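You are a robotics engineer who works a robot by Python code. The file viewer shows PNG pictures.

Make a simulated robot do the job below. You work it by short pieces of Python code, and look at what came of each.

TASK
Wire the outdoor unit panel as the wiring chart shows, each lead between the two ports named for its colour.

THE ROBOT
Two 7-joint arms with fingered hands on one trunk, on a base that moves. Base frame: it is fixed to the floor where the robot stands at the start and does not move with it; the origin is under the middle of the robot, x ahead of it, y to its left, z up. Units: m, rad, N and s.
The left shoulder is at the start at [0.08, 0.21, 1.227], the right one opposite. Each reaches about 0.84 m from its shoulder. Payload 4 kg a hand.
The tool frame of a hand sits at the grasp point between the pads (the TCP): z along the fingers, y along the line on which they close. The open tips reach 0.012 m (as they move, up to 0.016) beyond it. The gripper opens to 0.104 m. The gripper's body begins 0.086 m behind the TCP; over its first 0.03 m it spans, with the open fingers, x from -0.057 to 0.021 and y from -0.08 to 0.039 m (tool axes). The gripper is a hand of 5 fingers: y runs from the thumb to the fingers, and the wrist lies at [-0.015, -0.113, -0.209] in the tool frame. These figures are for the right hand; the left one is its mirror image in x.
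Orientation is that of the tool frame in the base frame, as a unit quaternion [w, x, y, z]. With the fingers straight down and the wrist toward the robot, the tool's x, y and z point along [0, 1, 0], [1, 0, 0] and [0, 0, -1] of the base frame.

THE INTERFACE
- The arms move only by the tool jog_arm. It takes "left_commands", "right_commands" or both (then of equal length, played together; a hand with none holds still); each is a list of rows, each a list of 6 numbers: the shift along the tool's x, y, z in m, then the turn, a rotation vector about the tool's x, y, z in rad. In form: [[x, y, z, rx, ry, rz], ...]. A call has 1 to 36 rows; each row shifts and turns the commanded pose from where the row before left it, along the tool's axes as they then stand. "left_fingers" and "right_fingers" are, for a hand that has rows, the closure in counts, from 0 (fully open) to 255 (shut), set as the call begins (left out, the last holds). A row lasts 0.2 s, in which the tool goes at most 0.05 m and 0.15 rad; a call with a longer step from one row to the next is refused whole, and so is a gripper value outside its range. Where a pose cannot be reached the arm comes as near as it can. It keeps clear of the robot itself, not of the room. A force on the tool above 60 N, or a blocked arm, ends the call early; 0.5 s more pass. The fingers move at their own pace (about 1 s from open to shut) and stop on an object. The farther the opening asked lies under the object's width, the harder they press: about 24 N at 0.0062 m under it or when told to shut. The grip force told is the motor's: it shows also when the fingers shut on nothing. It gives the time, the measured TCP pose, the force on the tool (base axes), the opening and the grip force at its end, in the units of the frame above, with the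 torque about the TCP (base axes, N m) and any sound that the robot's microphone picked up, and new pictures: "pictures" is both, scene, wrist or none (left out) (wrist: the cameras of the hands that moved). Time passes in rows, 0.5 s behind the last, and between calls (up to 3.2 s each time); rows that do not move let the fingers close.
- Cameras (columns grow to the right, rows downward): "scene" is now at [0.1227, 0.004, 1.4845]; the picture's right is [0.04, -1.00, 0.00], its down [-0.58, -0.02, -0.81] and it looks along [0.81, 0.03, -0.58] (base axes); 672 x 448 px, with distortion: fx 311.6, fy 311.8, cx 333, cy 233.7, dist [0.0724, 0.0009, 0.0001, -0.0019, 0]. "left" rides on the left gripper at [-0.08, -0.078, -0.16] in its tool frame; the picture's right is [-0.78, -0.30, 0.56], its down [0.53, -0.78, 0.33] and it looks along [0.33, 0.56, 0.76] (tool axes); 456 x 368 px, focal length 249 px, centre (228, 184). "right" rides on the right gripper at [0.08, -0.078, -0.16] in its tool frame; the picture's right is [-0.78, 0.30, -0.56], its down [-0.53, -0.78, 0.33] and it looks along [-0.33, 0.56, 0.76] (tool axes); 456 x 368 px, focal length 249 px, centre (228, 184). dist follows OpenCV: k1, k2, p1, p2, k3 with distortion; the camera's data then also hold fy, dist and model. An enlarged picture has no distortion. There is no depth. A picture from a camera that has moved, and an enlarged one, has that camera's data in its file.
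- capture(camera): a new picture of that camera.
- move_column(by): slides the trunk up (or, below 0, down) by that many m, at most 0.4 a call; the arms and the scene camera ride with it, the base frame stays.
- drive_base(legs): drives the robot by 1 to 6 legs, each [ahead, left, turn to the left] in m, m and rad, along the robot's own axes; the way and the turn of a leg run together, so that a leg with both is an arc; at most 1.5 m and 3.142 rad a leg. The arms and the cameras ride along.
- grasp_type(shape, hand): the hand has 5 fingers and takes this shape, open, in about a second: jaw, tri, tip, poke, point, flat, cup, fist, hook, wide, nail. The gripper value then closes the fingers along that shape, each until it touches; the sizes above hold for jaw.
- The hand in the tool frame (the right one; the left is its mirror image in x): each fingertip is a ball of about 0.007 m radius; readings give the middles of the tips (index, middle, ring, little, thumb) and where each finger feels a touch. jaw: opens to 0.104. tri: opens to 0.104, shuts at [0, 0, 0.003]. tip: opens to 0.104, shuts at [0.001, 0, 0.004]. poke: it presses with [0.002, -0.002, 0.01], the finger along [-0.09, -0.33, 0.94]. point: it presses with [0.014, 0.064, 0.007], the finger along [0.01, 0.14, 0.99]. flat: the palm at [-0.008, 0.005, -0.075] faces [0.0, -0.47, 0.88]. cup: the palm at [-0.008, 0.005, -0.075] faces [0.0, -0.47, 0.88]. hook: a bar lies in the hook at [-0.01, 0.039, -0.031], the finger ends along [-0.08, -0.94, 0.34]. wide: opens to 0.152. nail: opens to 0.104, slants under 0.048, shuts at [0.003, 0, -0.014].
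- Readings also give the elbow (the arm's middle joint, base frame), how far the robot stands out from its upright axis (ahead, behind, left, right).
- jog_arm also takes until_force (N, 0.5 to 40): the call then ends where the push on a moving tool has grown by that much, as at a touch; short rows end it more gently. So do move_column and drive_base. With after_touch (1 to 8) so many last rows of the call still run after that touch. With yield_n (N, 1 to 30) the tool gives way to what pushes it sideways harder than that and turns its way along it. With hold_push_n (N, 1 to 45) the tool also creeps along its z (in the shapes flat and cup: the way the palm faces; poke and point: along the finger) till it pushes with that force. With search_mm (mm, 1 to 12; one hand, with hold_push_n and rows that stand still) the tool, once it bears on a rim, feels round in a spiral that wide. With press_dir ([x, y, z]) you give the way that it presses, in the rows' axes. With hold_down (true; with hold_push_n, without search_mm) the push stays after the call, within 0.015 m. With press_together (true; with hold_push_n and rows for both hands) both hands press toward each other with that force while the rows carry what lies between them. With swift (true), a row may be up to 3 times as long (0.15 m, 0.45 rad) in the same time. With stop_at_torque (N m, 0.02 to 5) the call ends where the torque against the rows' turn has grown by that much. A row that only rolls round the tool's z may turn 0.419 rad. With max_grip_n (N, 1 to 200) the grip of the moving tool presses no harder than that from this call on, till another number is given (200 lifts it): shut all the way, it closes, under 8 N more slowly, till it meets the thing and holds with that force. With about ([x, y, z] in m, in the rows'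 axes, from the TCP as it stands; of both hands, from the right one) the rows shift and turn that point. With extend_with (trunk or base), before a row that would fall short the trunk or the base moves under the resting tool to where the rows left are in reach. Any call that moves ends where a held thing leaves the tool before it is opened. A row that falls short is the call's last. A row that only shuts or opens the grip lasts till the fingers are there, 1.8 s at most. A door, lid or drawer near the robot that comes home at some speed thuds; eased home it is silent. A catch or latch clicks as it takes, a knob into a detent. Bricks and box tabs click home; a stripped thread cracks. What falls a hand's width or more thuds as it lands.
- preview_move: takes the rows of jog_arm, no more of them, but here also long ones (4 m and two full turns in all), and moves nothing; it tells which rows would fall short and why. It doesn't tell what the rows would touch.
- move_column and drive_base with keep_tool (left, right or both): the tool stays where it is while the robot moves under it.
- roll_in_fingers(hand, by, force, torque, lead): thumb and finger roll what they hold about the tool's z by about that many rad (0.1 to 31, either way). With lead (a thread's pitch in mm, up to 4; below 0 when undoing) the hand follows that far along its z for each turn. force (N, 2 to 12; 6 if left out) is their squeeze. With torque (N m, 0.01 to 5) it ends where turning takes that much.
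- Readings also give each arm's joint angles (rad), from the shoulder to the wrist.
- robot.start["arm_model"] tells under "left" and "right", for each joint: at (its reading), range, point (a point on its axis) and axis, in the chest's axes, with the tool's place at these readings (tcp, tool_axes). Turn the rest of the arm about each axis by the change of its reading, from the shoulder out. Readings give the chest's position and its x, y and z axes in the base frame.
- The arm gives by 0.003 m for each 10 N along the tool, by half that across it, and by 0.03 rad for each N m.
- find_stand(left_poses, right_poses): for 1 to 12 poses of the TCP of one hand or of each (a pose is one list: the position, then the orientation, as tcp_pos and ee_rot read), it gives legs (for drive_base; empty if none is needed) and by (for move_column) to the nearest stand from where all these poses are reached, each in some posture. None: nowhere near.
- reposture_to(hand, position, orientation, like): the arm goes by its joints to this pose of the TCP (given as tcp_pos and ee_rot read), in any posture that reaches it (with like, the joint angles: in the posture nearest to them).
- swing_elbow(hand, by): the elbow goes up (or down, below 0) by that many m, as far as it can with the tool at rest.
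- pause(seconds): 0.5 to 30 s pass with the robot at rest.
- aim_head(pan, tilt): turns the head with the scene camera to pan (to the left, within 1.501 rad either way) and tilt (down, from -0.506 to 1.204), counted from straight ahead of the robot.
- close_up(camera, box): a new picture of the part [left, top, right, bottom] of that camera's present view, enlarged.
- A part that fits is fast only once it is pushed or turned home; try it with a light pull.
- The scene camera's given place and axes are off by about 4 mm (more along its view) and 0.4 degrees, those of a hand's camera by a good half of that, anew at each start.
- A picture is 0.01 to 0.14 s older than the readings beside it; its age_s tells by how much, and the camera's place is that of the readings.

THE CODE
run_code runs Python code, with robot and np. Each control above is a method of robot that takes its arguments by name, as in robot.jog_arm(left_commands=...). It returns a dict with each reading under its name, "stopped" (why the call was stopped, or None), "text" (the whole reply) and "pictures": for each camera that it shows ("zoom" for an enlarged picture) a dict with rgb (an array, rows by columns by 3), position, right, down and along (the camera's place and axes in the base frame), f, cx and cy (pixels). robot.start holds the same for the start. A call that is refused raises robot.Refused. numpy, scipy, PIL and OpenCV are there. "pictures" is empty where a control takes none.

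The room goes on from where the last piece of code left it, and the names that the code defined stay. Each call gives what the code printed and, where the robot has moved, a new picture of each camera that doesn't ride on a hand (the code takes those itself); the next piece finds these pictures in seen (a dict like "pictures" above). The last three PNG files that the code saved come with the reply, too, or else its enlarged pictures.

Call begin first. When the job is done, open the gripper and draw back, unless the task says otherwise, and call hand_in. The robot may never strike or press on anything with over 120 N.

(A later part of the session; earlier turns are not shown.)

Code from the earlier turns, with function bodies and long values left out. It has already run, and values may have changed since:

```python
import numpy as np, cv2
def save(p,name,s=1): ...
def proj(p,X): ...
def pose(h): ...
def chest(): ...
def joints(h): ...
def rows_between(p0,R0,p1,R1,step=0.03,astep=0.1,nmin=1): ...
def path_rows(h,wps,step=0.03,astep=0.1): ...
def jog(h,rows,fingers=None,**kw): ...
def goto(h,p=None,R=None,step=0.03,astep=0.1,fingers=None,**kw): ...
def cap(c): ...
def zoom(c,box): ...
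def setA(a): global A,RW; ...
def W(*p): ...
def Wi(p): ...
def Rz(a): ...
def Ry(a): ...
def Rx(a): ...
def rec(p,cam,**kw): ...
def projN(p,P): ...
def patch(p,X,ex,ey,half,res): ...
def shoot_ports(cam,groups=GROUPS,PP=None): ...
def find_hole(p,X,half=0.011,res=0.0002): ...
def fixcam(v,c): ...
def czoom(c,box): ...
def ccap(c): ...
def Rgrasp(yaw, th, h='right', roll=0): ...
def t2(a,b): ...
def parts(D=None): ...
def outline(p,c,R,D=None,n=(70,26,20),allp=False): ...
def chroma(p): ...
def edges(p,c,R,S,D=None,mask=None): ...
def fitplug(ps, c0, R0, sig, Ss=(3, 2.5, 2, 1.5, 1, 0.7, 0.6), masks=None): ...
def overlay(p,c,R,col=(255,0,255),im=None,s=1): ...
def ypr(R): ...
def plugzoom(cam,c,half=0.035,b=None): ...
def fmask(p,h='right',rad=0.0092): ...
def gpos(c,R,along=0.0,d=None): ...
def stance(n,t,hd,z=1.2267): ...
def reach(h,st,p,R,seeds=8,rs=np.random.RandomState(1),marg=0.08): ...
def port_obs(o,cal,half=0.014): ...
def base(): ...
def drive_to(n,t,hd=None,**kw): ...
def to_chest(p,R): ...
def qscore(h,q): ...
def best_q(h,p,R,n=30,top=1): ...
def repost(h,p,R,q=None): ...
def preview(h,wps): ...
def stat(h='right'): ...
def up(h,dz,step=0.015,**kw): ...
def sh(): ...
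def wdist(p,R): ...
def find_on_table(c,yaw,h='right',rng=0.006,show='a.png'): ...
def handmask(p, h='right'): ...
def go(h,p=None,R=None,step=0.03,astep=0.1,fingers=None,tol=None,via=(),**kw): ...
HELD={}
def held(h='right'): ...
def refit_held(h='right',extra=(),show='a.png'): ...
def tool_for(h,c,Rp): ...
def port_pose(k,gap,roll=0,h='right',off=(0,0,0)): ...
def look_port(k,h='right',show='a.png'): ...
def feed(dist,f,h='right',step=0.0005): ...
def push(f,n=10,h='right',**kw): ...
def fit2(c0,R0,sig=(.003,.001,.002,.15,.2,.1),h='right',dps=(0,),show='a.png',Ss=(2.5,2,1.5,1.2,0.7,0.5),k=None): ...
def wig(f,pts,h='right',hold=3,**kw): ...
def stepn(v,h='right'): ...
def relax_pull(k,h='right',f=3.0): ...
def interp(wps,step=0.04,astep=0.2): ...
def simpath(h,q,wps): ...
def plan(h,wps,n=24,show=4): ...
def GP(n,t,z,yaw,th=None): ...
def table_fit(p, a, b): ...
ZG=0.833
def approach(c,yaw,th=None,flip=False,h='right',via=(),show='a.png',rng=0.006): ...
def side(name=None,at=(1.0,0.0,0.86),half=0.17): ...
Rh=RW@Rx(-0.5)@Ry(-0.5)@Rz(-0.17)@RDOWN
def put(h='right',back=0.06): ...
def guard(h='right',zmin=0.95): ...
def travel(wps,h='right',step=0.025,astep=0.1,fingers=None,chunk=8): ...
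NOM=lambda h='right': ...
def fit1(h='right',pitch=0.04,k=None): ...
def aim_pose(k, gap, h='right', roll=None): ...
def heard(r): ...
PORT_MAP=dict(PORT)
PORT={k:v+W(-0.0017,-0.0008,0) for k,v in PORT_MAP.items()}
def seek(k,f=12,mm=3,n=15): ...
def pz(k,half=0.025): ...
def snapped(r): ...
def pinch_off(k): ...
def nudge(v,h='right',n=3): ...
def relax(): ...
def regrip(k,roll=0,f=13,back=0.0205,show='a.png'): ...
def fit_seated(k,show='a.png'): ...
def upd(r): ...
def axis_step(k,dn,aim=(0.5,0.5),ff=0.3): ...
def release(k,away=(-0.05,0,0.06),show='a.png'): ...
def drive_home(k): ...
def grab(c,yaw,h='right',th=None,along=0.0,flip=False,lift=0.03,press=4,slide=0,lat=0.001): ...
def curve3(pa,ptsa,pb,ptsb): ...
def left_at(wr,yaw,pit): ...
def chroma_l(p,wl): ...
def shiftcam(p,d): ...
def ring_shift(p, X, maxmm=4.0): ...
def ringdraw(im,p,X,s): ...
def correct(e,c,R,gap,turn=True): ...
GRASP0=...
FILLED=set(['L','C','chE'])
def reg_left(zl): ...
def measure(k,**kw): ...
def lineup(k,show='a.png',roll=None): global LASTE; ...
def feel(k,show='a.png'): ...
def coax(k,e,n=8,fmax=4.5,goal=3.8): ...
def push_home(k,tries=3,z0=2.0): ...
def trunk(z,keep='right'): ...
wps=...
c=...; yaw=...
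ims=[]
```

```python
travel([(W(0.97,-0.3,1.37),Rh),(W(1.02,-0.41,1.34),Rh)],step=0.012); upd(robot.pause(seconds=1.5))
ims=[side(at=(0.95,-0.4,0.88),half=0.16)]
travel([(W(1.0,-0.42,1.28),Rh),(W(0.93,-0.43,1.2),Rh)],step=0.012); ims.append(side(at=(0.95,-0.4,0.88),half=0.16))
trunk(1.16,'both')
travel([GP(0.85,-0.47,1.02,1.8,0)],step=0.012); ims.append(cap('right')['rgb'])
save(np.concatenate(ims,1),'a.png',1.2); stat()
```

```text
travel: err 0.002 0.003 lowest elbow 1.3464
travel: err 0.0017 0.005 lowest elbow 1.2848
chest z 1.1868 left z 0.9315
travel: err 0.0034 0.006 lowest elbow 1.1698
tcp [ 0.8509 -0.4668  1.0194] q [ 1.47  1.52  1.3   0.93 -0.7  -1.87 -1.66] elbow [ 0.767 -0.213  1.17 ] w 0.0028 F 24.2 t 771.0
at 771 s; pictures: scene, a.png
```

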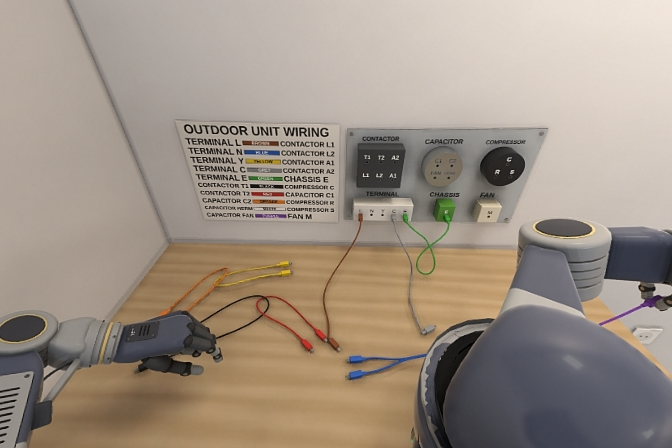

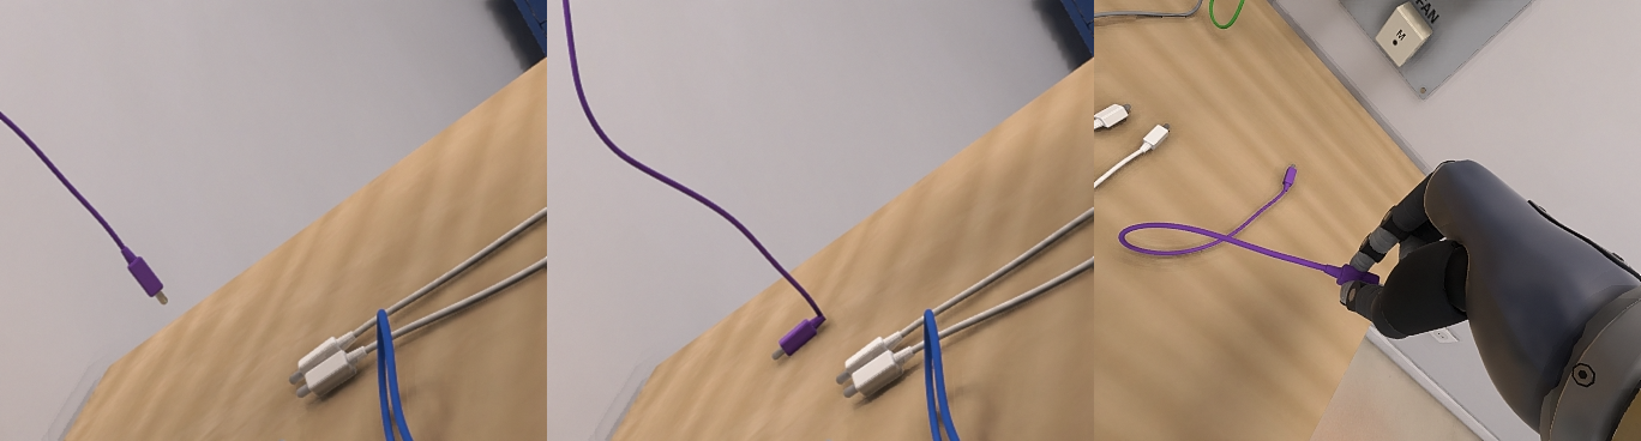

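```python
travel([GP(0.87,-0.46,0.87,2.0,0)],step=0.012)
cp_,yp_=put(back=0.08); b=ccap('right'); save(b,'b.png',1.5)
go('left',*left_at((0.75,0.47,1.01),-0.85,0.68),step=0.02)
wps=[GP(0.9,-0.42,0.97,0.5,0.3),GP(0.88,-0.44,0.93,-0.6),GP(0.87,-0.455,0.92,yp_-0.2)]
print(preview('right',wps))
```

```text
travel: err 0.0033 0.005 lowest elbow 1.1021
put at [ 0.8667 -0.4676  0.8272] yaw -1.14 z 0.8335
every row is in reach
right fingertips at the last pose, as now bent (base frame): [[0.921, -0.302, 0.916], [0.928, -0.261, 0.954], [0.924, -0.243, 0.953], [0.919, -0.23, 0.951], [0.957, -0.286, 0.917]]
at 786 s; pictures: scene, b.png
```

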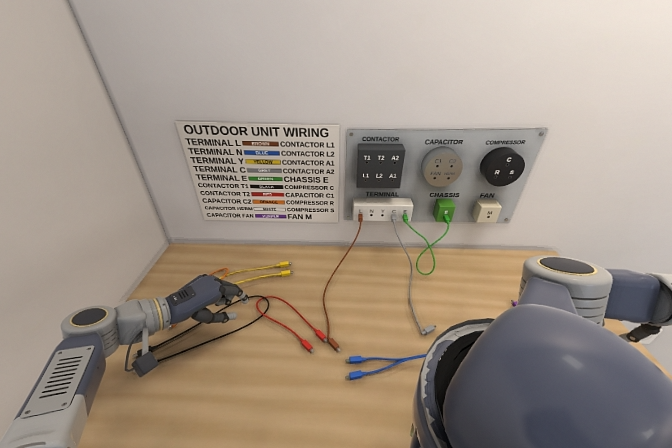

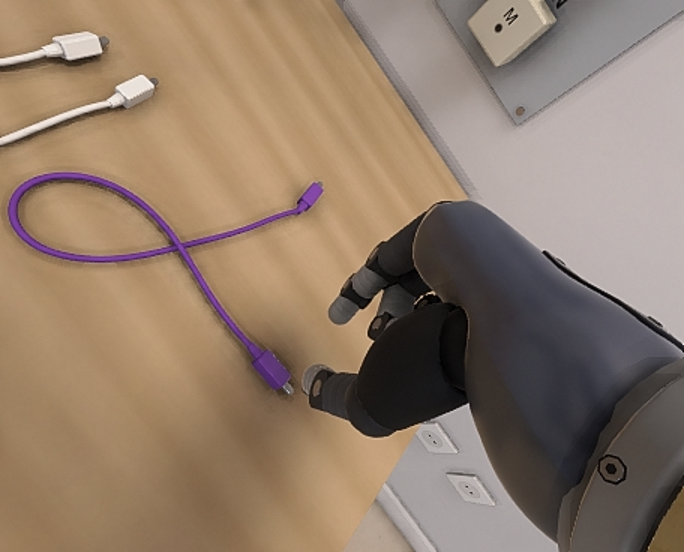

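```python
PUR_A=table_fit(b,(272/1.5,370/1.5),(293/1.5,394/1.5))
c,yaw=table_fit(b,(311/1.5,195/1.5),(321/1.5,181/1.5))
trunk(1.14,'both')
if travel([GP(0.95,-0.38,0.95,0.5,0.4)]):
    c,yaw,q=approach(c,yaw); stat()
```

```text
[ 0.8684 -0.467   0.8272] -1.46
[ 0.995  -0.374   0.8272] 0.32
chest z 1.141 left z 0.9201
travel: err 0.0021 0.005 lowest elbow 1.099
fit [ 0.9954 -0.3758  0.8272] yaw 0.287 q 0.92
fit [ 0.995  -0.3751  0.8271] yaw 0.283 q 0.76
tcp [ 0.9926 -0.3739  0.8469] q [ 0.74  1.31  1.71  1.43 -0.58 -0.89 -0.29] elbow [ 0.816 -0.006  1.064] w 0.0245 F 0.1 t 794.1
at 794 s; pictures: scene, a.png
```

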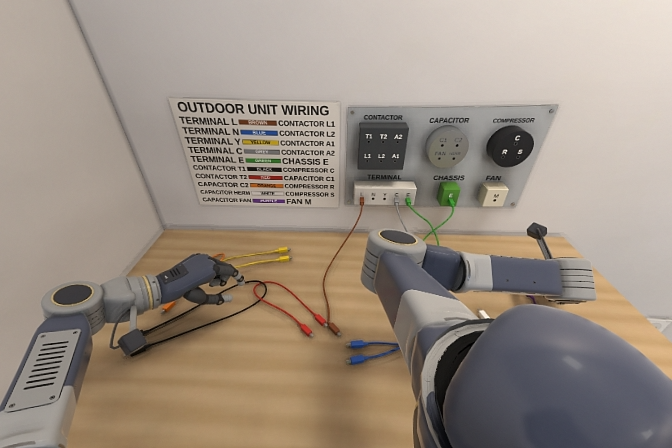

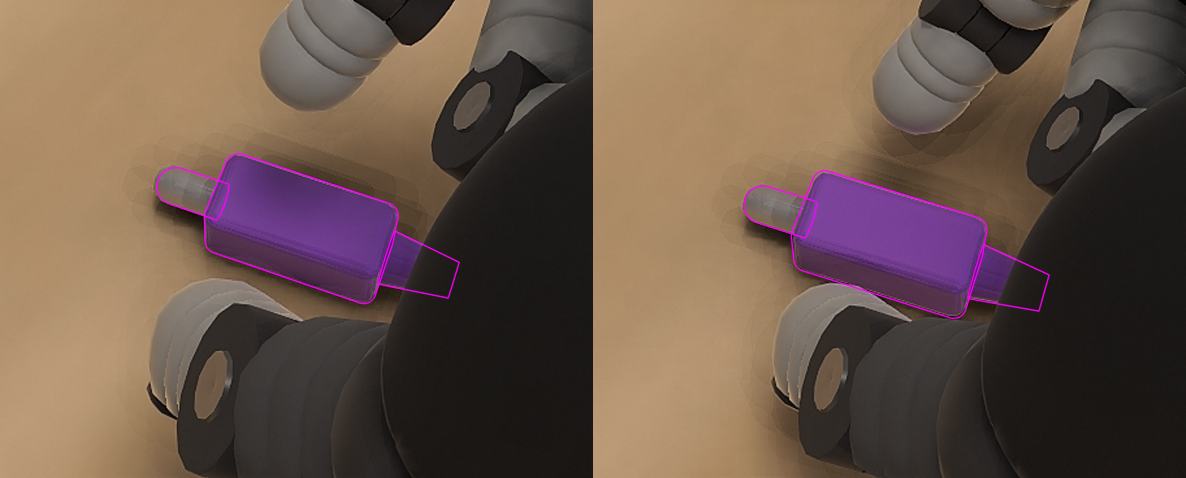

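```python
open('lib9.py','a').write('''
def take(c,yaw,**kw):
    global GRASP0
    kw.setdefault('along',-0.003); kw.setdefault('lift',0.04)
    ok=grab(c,yaw,**kw)
    if ok: GRASP0=HELD['right']
    return ok
''')
exec(open('lib9.py').read().split('FILLED=set')[0][:0]+'def take'+open('lib9.py').read().split('def take')[1])
print(preview('right',[GP(1.1,-0.35,0.95,0),GP(1.2,-0.345,0.963,0)]))
if take(c,yaw):
    if travel([GP(1.06,-0.35,0.93,0.1),aim_pose('M',0.04)],step=0.012): lineup('M'); stat(); print(FILLED)
```

```text
every row is in reach
right fingertips at the last pose, as now bent (base frame): [[1.248, -0.143, 0.961], [1.209, -0.127, 0.999], [1.191, -0.127, 0.997], [1.177, -0.129, 0.996], [1.241, -0.105, 0.962]]
touch at [ 0.9893 -0.3778  0.8321] aim [ 0.9905 -0.3775  0.833 ]
z 0.8317 w 0.0068 in hand [ 0.0018 -0.0006  0.0066] Fz 4.2
travel: err 0.0018 0.011 lowest elbow 1.1161
off target right 0.003 0.006
held [2.2 2.3 6.8] tip-hole [-11.1  -1.8   2.6] yaw,pitch [-0.032 -0.006] q 0.42 ring [-0.5 -0.5  0. ] 0.54 left [ 3.2 -1.2] 1 g 10.9
held [2.6 0.4 7.1] tip-hole [-3.9  1.9 -0.2] yaw,pitch [ 0.039 -0.004] q 0.47 ring [0.1 0.6 0. ] 0.5 left [0. 0.] 0 g 11.1
held [2.4 0.6 7. ] tip-hole [-2.9 -0.  -1.7] yaw,pitch [ 0.038 -0.003] q 0.45 ring [0.1 1.4 0. ] 0.51 left [0. 0.] 0 g 11.2
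held [ 1.4 -0.1  6.4] tip-hole [-3.3  0.8  2.2] yaw,pitch [ 0.024 -0.003] q 0.42 ring [-0.4  0.8  0. ] 0.52 left [ 3.3 -0.9] 1 g 11.0
tcp [ 1.176  -0.3446  0.9669] q [ 0.82  1.51  1.39  0.66 -1.61 -0.82  1.13] elbow [ 0.826 -0.027  1.116] w 0.0082 F 11.0 t 810.4
{'chE', 'E', 'C', 'L'}
at 810 s; pictures: scene, a.png
```

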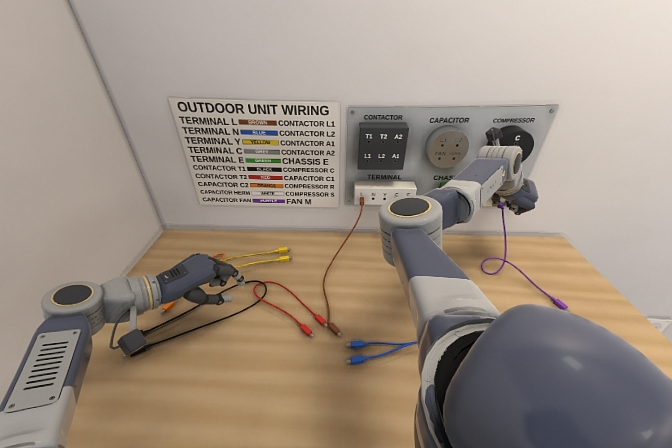

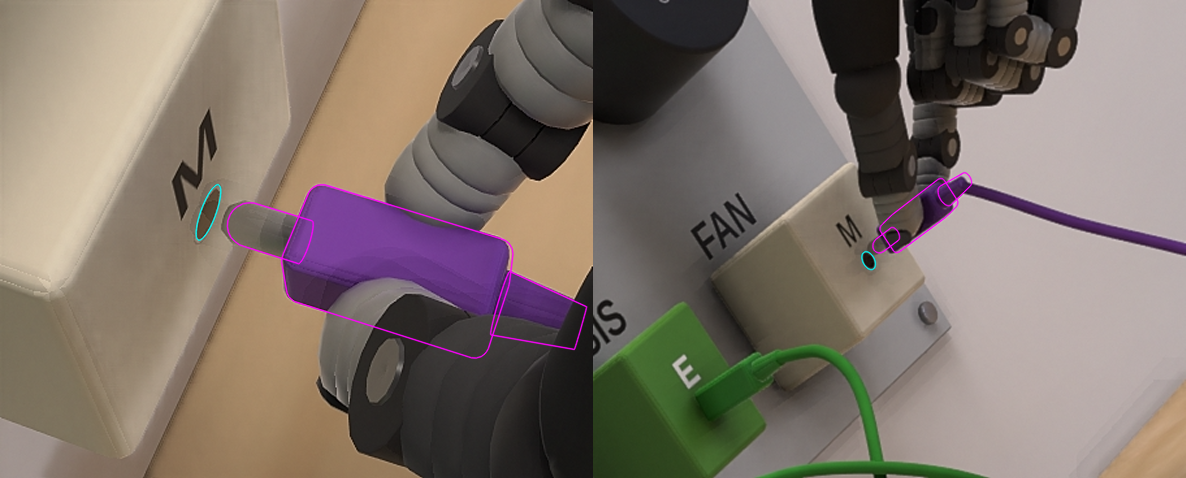

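```python
open('lib9.py','a').write('''
def lineup(k,show='a.png',roll=None):
    HELD['right']=GRASP0
    go('right',*aim_pose(k,0.012,roll=roll),step=0.01)
    e,c,R,a=measure(k); correct(e,c,R,0.004)
    for it in range(3):
        e,c,R,b=measure(k)
        if np.hypot(e[1],e[2])<1.1 and np.abs(ypr(R)[:2]).max()<0.06: break
        if it<2: correct(e*[1,0.8,0.6],c,R,0.0035,turn=np.abs(ypr(R)[:2]).max()>0.05)
    if show: save(b,show)
    global LASTE; LASTE=(e,pose('right')[0]); return e
def start_in(k,show='a.png'):
    e,e2=feel(k,show=None); d=0.5*(e+e2)
    ee=coax(k,d,n=7,goal=4.0) if d[0]<3 else d
    e3,c,R,im=measure(k)
    if show: save(im,show)
    return e3
''')
exec('def lineup'+open('lib9.py').read().split('def lineup')[-1])
nudge((0,-0.0005,-0.0012)); start_in('M')
```

```text
first touch: tip by arm [1.5 0.3 1.2] F [-1.7  0.5 -0.2] pinch [-21.9   1.3   3.8]
held [ 2.  -1.2  6.8] tip-hole [0.9 0.4 1.2] yaw,pitch [-0.019 -0.003] q 0.46 ring [0.9 1.  0. ] 0.39 left [0. 0.] 0 g 15.7
  tip [ 0.9  0.2 -0.3] F [-1.6  0.   0. ] g 10.6
  tip [ 1.4 -0.1 -0. ] F [-2.8 -0.9  0.1] g 23.9
  tip [ 1.9 -0.1  0.4] F [-4.4  0.3  0.3] g 23.9
  tip [ 2.7 -0.8  0.1] F [-3.9 -0.2  0.9] g 24.2
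  tip [ 2.9 -0.9  1.4] F [-3.6  0.1 -0.5] g 23.8
  tip [ 3.1 -0.9  0.9] F [-4.3  0.2  0.8] g 23.8
  tip [ 3.  -0.6  0.9] F [-3.2 -0.8 -0.1] g 24.1
held [ 1.4 -1.5  6.4] tip-hole [2.4 0.3 0.8] yaw,pitch [ 0.026 -0.006] q 0.42 ring [0.4 1.4 0. ] 0.38 left [0. 0.] 0 g 24.1
at 822 s; pictures: scene, a.png
```

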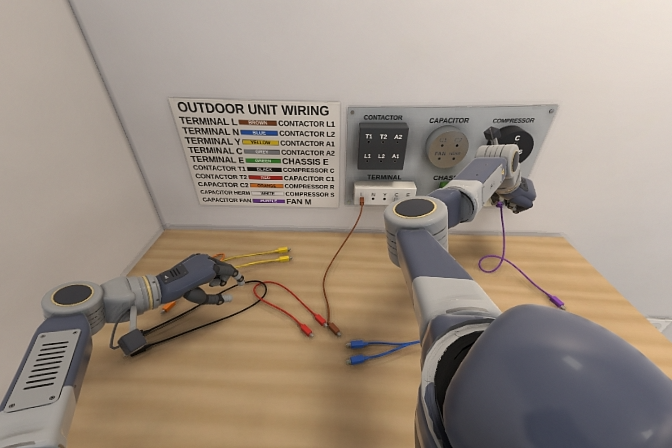

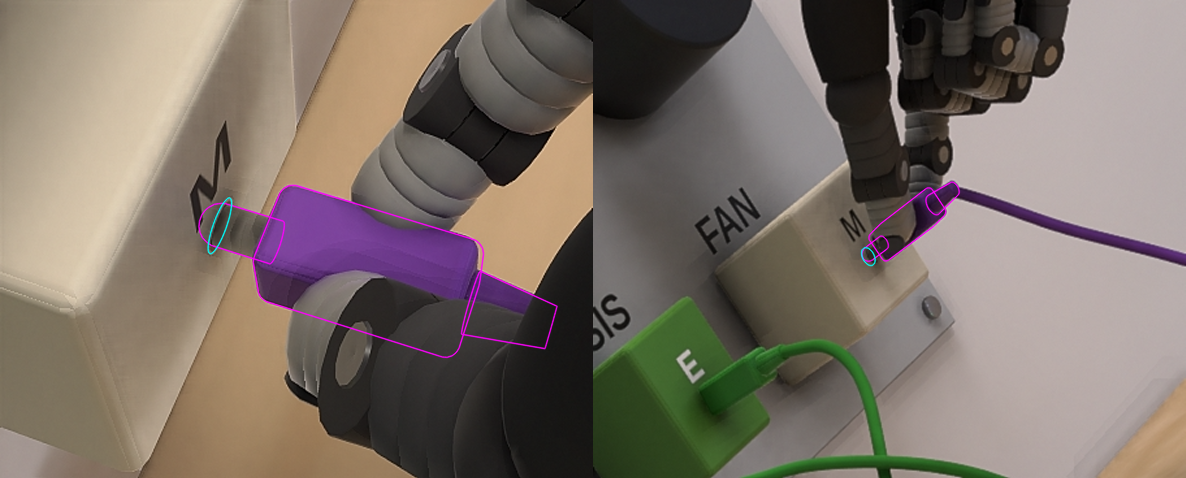

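```python
def finish(k,**kw):
    ok=push_home(k); print('snapped',ok)
    if ok: release(k,**kw); FILLED.add(k)
    else: save(np.concatenate([pz(k)['rgb'],plugzoom('left',PORT[k],0.03)['rgb']],1),'a.png',1.3)
    return ok
if finish('M'):
    go('right',W(0.95,-0.38,1.0),Rgrasp(-0.3,0.3),fingers=195); b=ccap('right'); save(b,'b.png',2)
```

```text
moved [ 4.2931  0.1383 -0.6   ] F [-11.2588  -2.1305   2.    ] [-10.9309  -2.6776   1.82  ] w 0.0052 23.6
  pinch [-17.   -0.3   2.2]
>> 826.3 heard: snap
moved [ 1.7597  2.4256 -1.5   ] F [-10.3543  -3.3103   1.6   ] [-9.6391 -2.9519  1.54  ] w 0.0053 24.2
['heard: snap']
  pinch [-14.6   1.7   1.5]
snapped True
off target right 0.0035 0
at 834 s; pictures: scene, a.png, b.png
```

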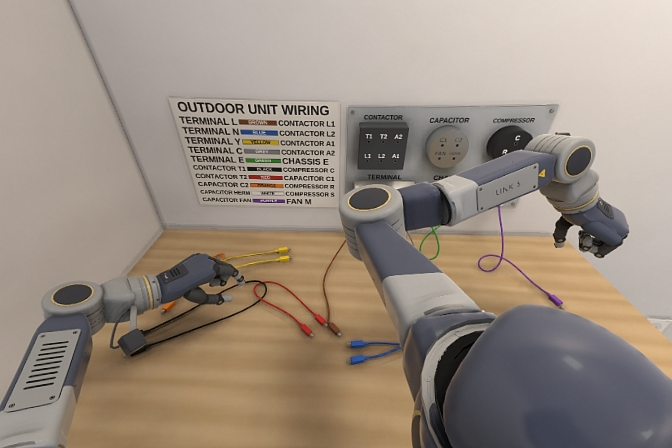

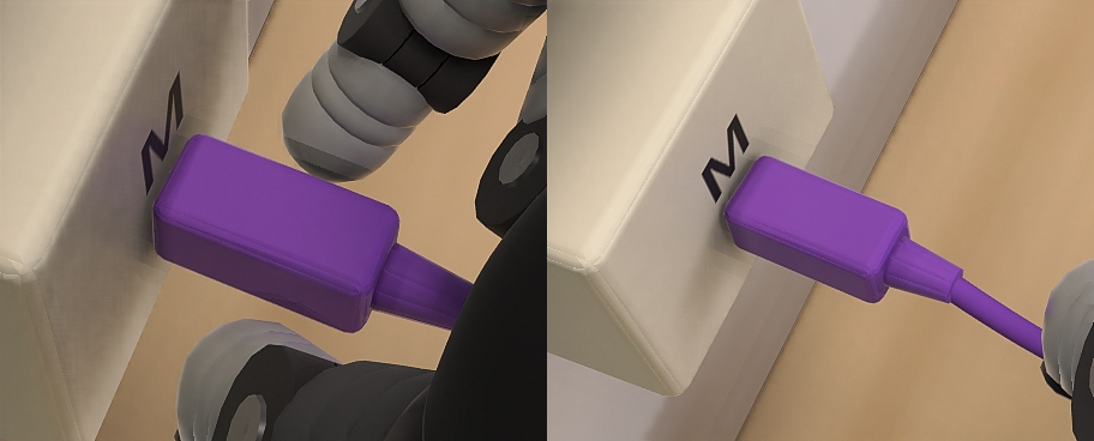

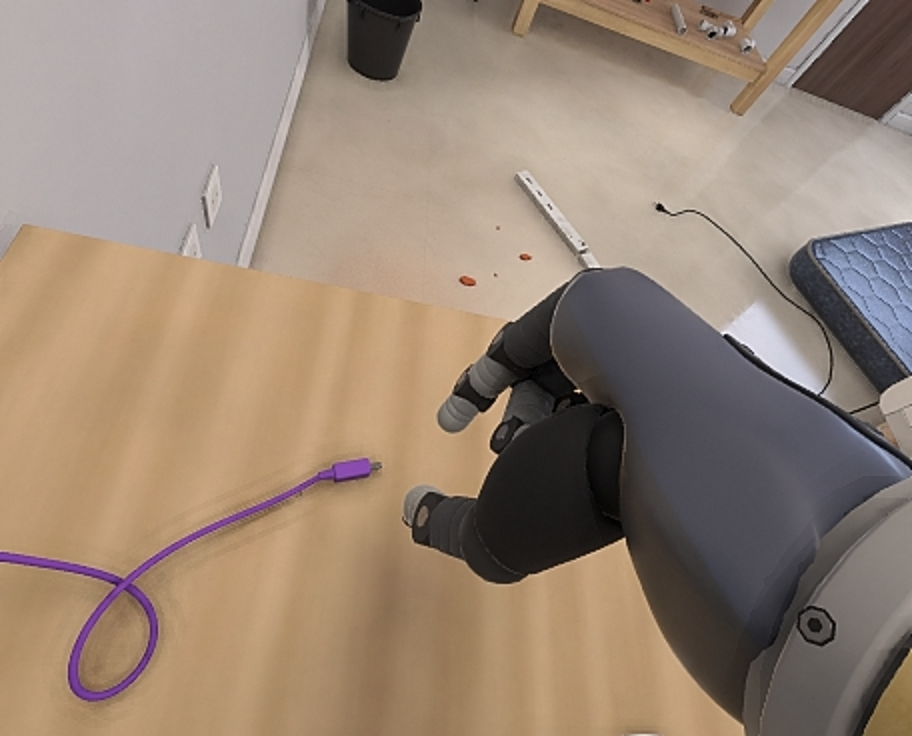

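```python
c,yaw=table_fit(b,(351/2,469/2),(381/2,465/2)); n_,t_,_=Wi(c)
print(wdist(*GP(n_,t_,ZG,yaw)))
hy=yaw+np.pi
print(preview('right',[GP(n_,t_,0.93,hy,0),GP(n_,t_,ZG,hy,0),GP(n_,t_,0.87,hy,0),GP(0.98,-0.42,0.86,2.1,0)]))
```

```text
[ 0.9703 -0.4292  0.8272] -2.87
0.7683113038124633
every row is in reach
right fingertips at the last pose, as now bent (base frame): [[1.054, -0.228, 0.854], [1.042, -0.249, 0.905], [1.05, -0.263, 0.913], [1.057, -0.272, 0.92], [1.024, -0.253, 0.855]]
at 834 s; pictures: scene
```

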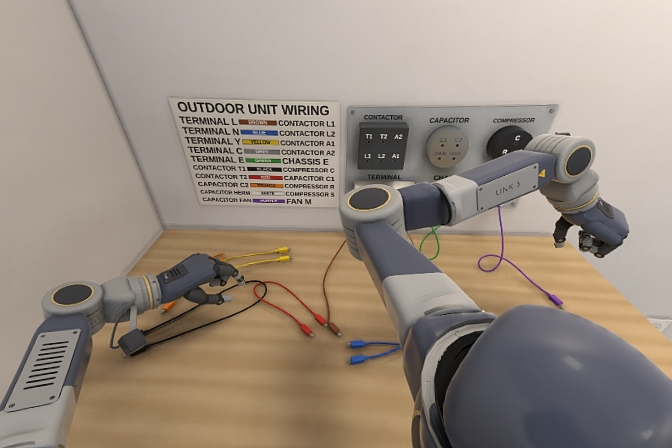

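```python
if travel([GP(n_,t_,0.94,hy,0)]):
    c,yaw,q=approach(c,yaw,0,True)
    if q>0.45 and grab(c,yaw,th=0,flip=True,lift=0.04,press=0):
        travel([GP(0.97,-0.38,0.9,1.3,0),GP(1.0,-0.3,0.9,2.2,0),GP(1.02,-0.27,0.87,2.6,0)],step=0.012)
        save(np.concatenate([cap('right')['rgb'],side(at=(1.05,-0.3,0.88),half=0.15)],1),'b.png',1.5); stat()
```

```text
travel: err 0.0023 0.002 lowest elbow 1.1271
fit [ 0.9697 -0.4286  0.8272] yaw -2.845 q 0.9
fit [ 0.9708 -0.4295  0.8272] yaw -2.847 q 0.82
touch at [ 0.9737 -0.43    0.8326] aim [ 0.971  -0.4304  0.833 ]
z 0.8325 w 0.0061 in hand [-0.003  -0.0003  0.0053] Fz -0.3
travel: err 0.0026 0.005 lowest elbow 1.1285
tcp [ 1.0185 -0.272   0.8694] q [ 1.14  1.53  1.77  0.59 -1.13 -1.68 -1.98] elbow [ 0.813 -0.124  1.128] w 0.0065 F 24.7 t 852.1
at 852 s; pictures: scene, a.png, b.png
```

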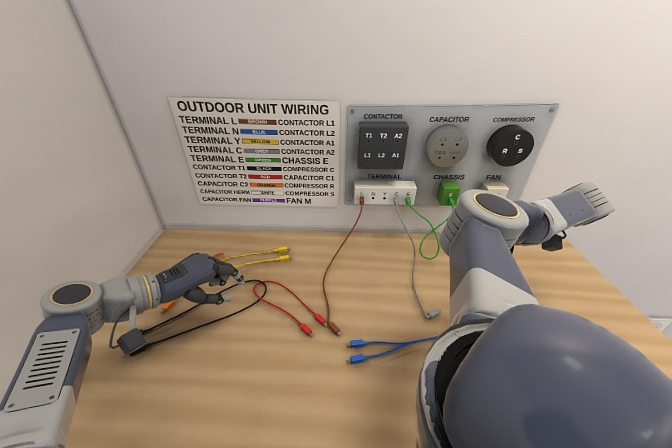

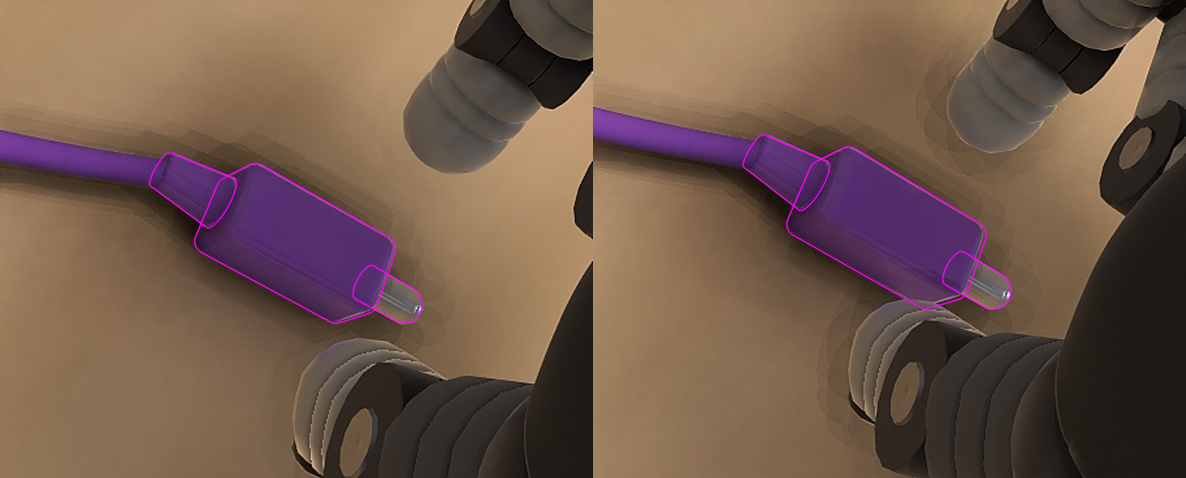

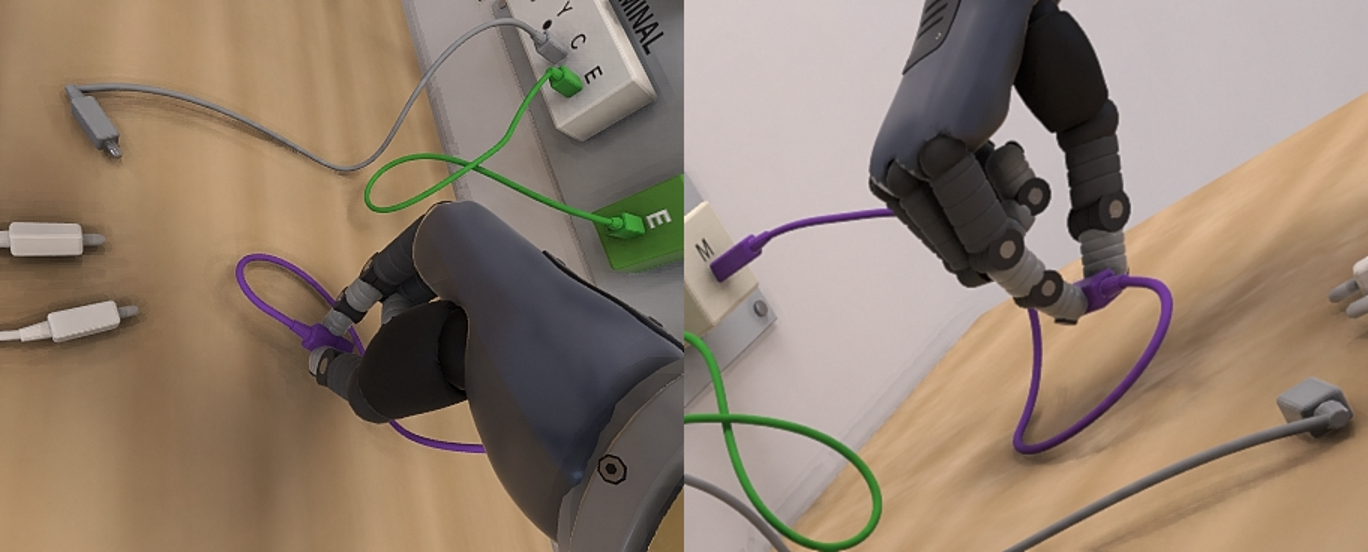

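```python
travel([GP(0.985,-0.31,0.86,2.6,0)],step=0.01); a=cap('right')['rgb']
cp_,yp_=put(back=0.08); b=ccap('right'); save(np.concatenate([a,b['rgb']],1),'b.png',1.5)
```

```text
travel: err 0.0016 0.004 lowest elbow 1.1225
put at [ 0.9893 -0.31    0.8272] yaw -0.55 z 0.8327
at 861 s; pictures: scene, b.png
```

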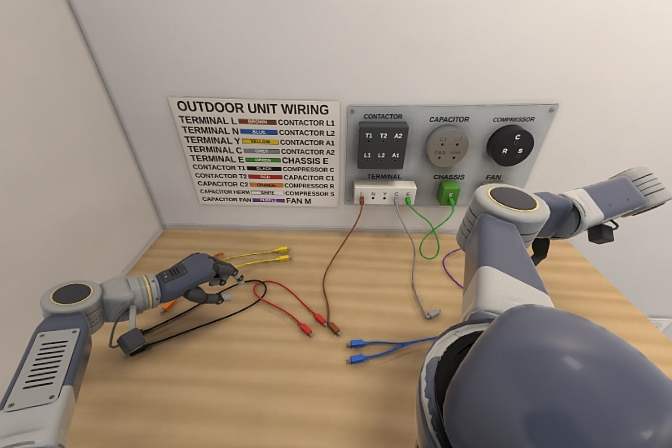

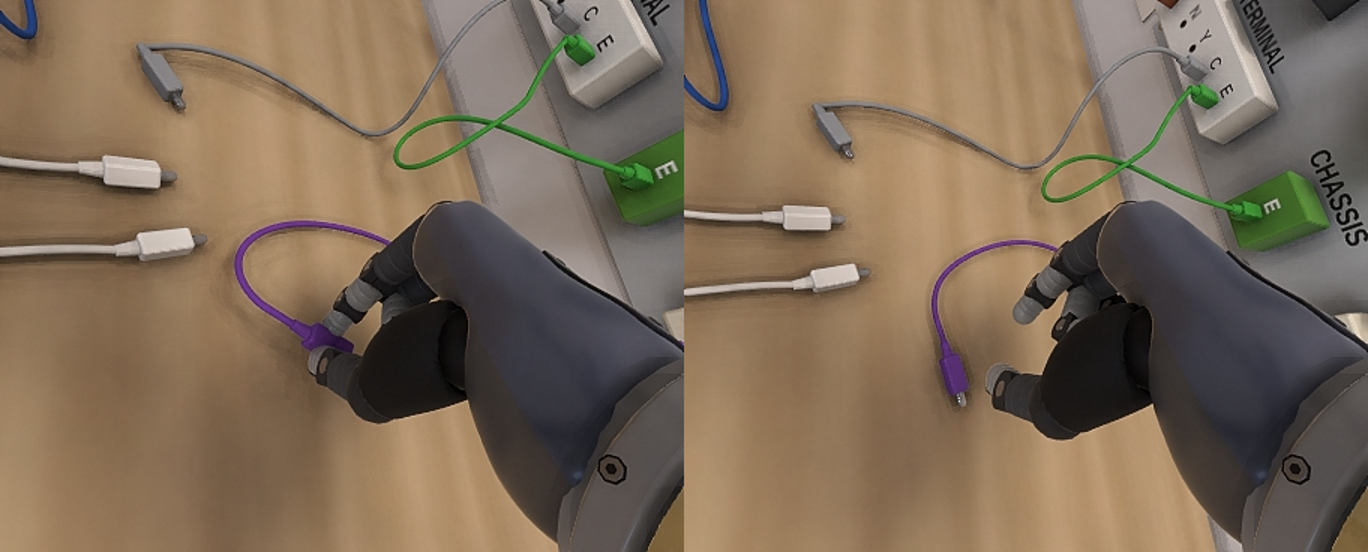

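```python
c,yaw=table_fit(b,((955-684)/1.5,373/1.5),((962-684)/1.5,407/1.5)); n_,t_,_=Wi(c); print(wdist(*GP(n_,t_,ZG,yaw)))
wps=[GP(0.97,-0.31,0.97,1.2,0.2),GP(0.97,-0.32,0.97,-0.2),GP(n_,t_,0.93,yaw)]
pv_=preview('right',wps+[GP(n_,t_,ZG,yaw)]); print(pv_)
if 'every row' in pv_ and travel(wps):
    c,yaw,q=approach(c,yaw); stat()
```

```text
[ 0.9876 -0.3139  0.8272] -1.41
0.5850466060778602
every row is in reach
right fingertips at the last pose, as now bent (base frame): [[1.011, -0.141, 0.829], [1.021, -0.1, 0.867], [1.018, -0.082, 0.865], [1.015, -0.07, 0.864], [1.048, -0.128, 0.83]]
travel: err 0.0021 0.006 lowest elbow 1.0872
off target right 0.003 0.007
fit [ 0.9866 -0.3134  0.8271] yaw -1.351 q 0.87
fit [ 0.9872 -0.315   0.8272] yaw -1.353 q 0.73
tcp [ 0.9885 -0.3126  0.8467] q [ 0.75  1.32  1.45  0.51 -2.16 -1.64  2.68] elbow [ 0.812 -0.01   1.061] w 0.0271 F 0.0 t 876.5
at 877 s; pictures: scene, a.png
```

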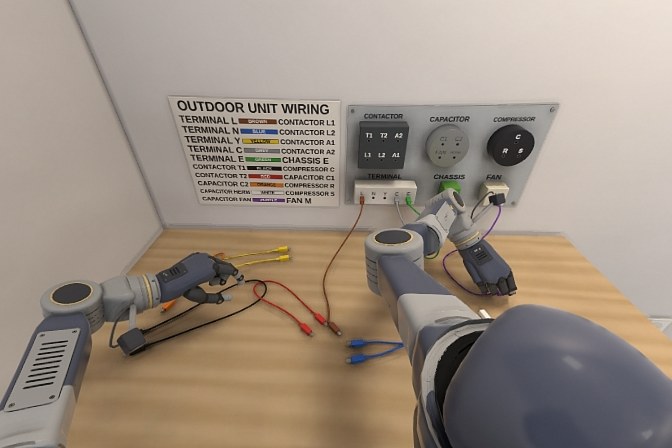

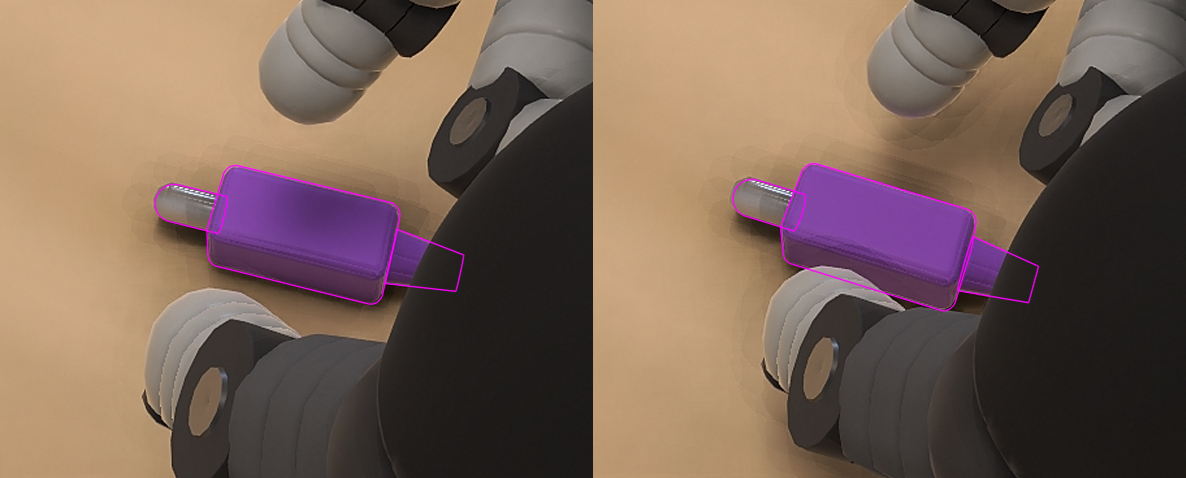

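```python
if take(c,yaw):
    travel([GP(0.98,-0.29,0.95,-0.9),GP(1.02,-0.24,1.02,-0.3)],step=0.015)
    trunk(1.2,'both')
    if travel([aim_pose('FAN',0.04)],step=0.012): lineup('FAN'); stat()
```

```text
touch at [ 0.983  -0.3088  0.8317] aim [ 0.9851 -0.3103  0.833 ]
STOPPED: stopped in row 3 (right hand): the held thing left the tool; the commanded pose is now the measured one
z 0.831 w 0.0067 in hand [ 0.0044 -0.0016  0.0075] Fz 2.2
travel: err 0.002 0.007 lowest elbow 1.0997
chest z 1.1996 left z 0.9199
travel: err 0.0021 0.006 lowest elbow 1.207
held [ 5.9 -1.4  8.5] tip-hole [-8.9 -1.4  2.1] yaw,pitch [-0.082  0.002] q 0.51 ring [ 0.4 -0.1  0. ] 0.39 left [ 3.3 -1.4] 5 g 10.7
held [ 4.8 -1.3  7.8] tip-hole [-4.   0.3 -0.1] yaw,pitch [-0.003  0.   ] q 0.48 ring [-0.8  0.2  0. ] 0.36 left [ 3.4 -1. ] 5 g 10.9
tcp [ 1.1711 -0.1736  1.083 ] q [ 0.35  1.65  1.51  0.98 -1.89 -0.87  1.22] elbow [0.79  0.101 1.222] w 0.005 F 10.9 t 895.6
at 896 s; pictures: scene, a.png
```

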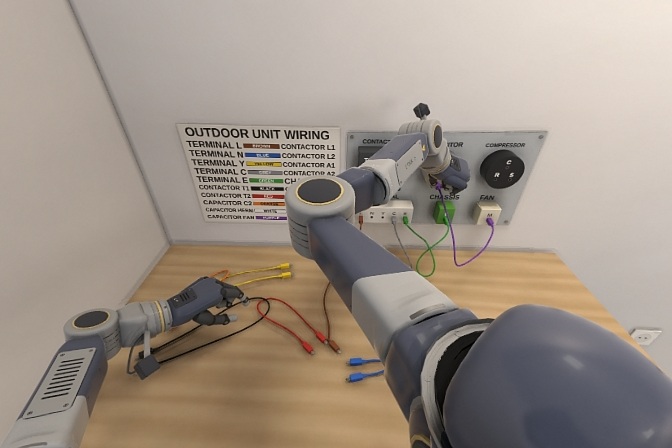

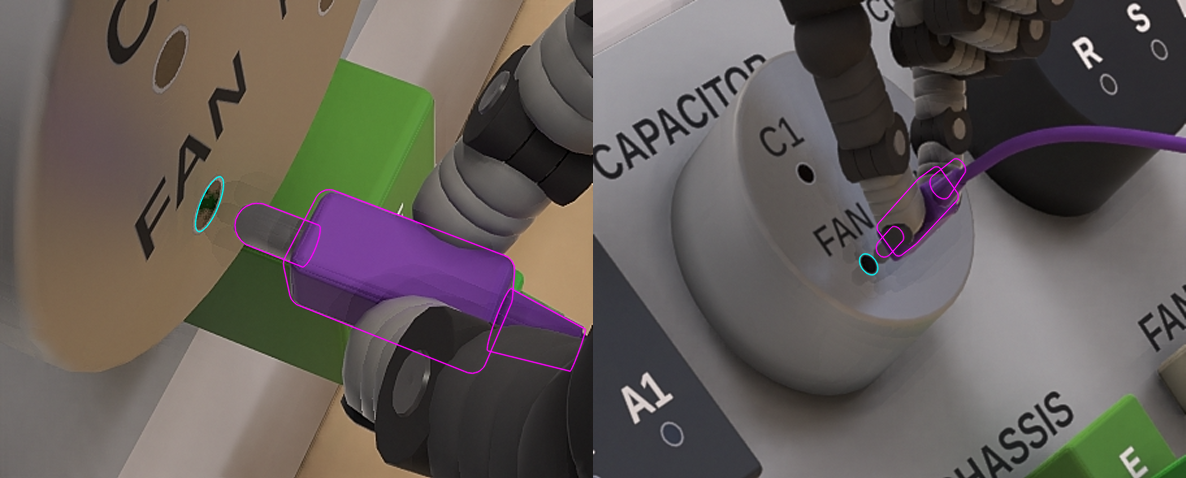

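```python
def sidecheck(k,name='a.png'):
    c,R=held(); zl=plugzoom('left',(c+PORT[k])/2,0.02); dl,nl=reg_left(zl); zl=shiftcam(zl,dl); uv=proj(zl,(c+PORT[k])/2).astype(int)
    s=4; cr=lambda im:im[max(0,uv[1]-70)*s:(uv[1]+70)*s,max(0,uv[0]-80)*s:(uv[0]+80)*s]
    raw=cv2.resize(zl['rgb'],None,fx=s,fy=s,interpolation=cv2.INTER_CUBIC)
    save(np.concatenate([cr(raw),cr(ringdraw(overlay(zl,c,R,s=s),zl,PORT_MAP[k],s))],1),name)
sidecheck('FAN')
```

```text
at 896 s; pictures: a.png
```

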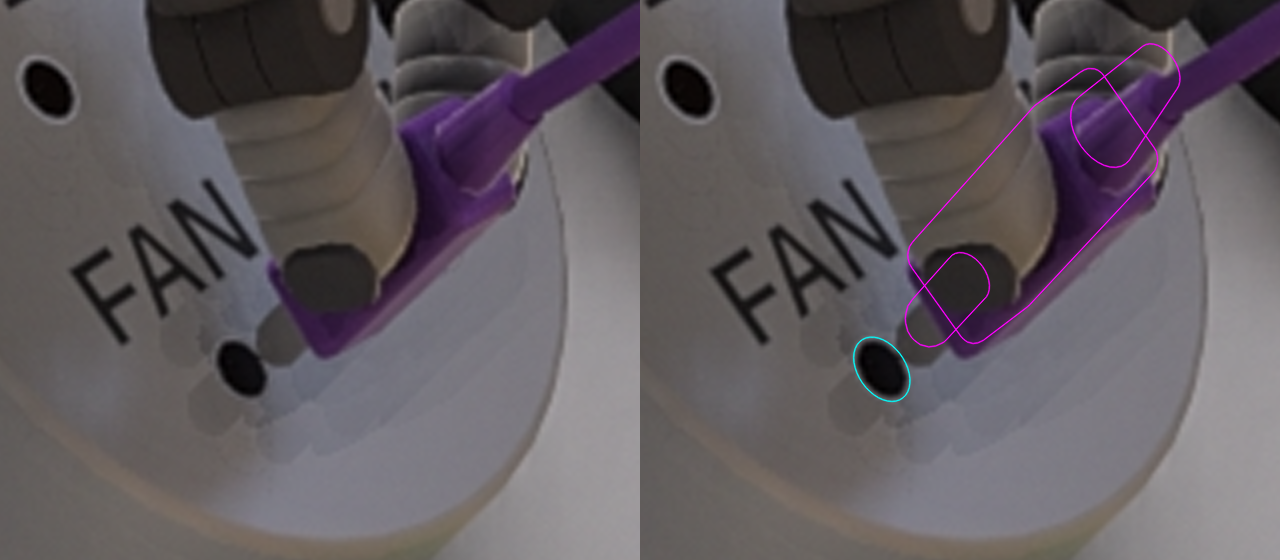

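```python
nudge((0,0,0.0006)); e=start_in('FAN',show='b.png')
if e[0]>1.6: finish('FAN')
```

```text
first touch: tip by arm [ 2.8  0.5 -0.7] F [-0.7 -1.   0. ] pinch [-25.6   1.5   1.2]
held [ 4.6 -2.4  7.6] tip-hole [ 1.4 -0.5 -0.7] yaw,pitch [-0.033  0.001] q 0.55 ring [0.3 1.6 0. ] 0.4 left [ 3.6 -1.2] 3 g 18.0
  tip [ 2.6 -0.6  0.2] F [-1.8  0.8  0.3] g 10.8
  tip [4.5 1.8 0.2] F [-1.9  0.  -0.1] g 10.8
held [3.9 0.5 7.2] tip-hole [ 4.2 -0.2  0.1] yaw,pitch [-0.051 -0.004] q 0.37 ring [-0.7 -0.2  0. ] 0.4 left [ 3.4 -0.8] 3 g 10.8
moved [ 4.3853 -2.7238 -0.3   ] F [-10.8673   0.0344   1.9   ] [-9.9563  0.4082  1.46  ] w 0.005 24.2
  pinch [-19.   -0.1   0.7]
>> 908.5 heard: snap
moved [ 2.1649 -0.3915 -0.8   ] F [-9.3557 -0.0358  1.2   ] [-10.1009  -0.7851   1.22  ] w 0.005 23.5
['heard: snap']
  pinch [-15.7  -0.4   0.8]
snapped True
at 914 s; pictures: scene, b.png, a.png
```

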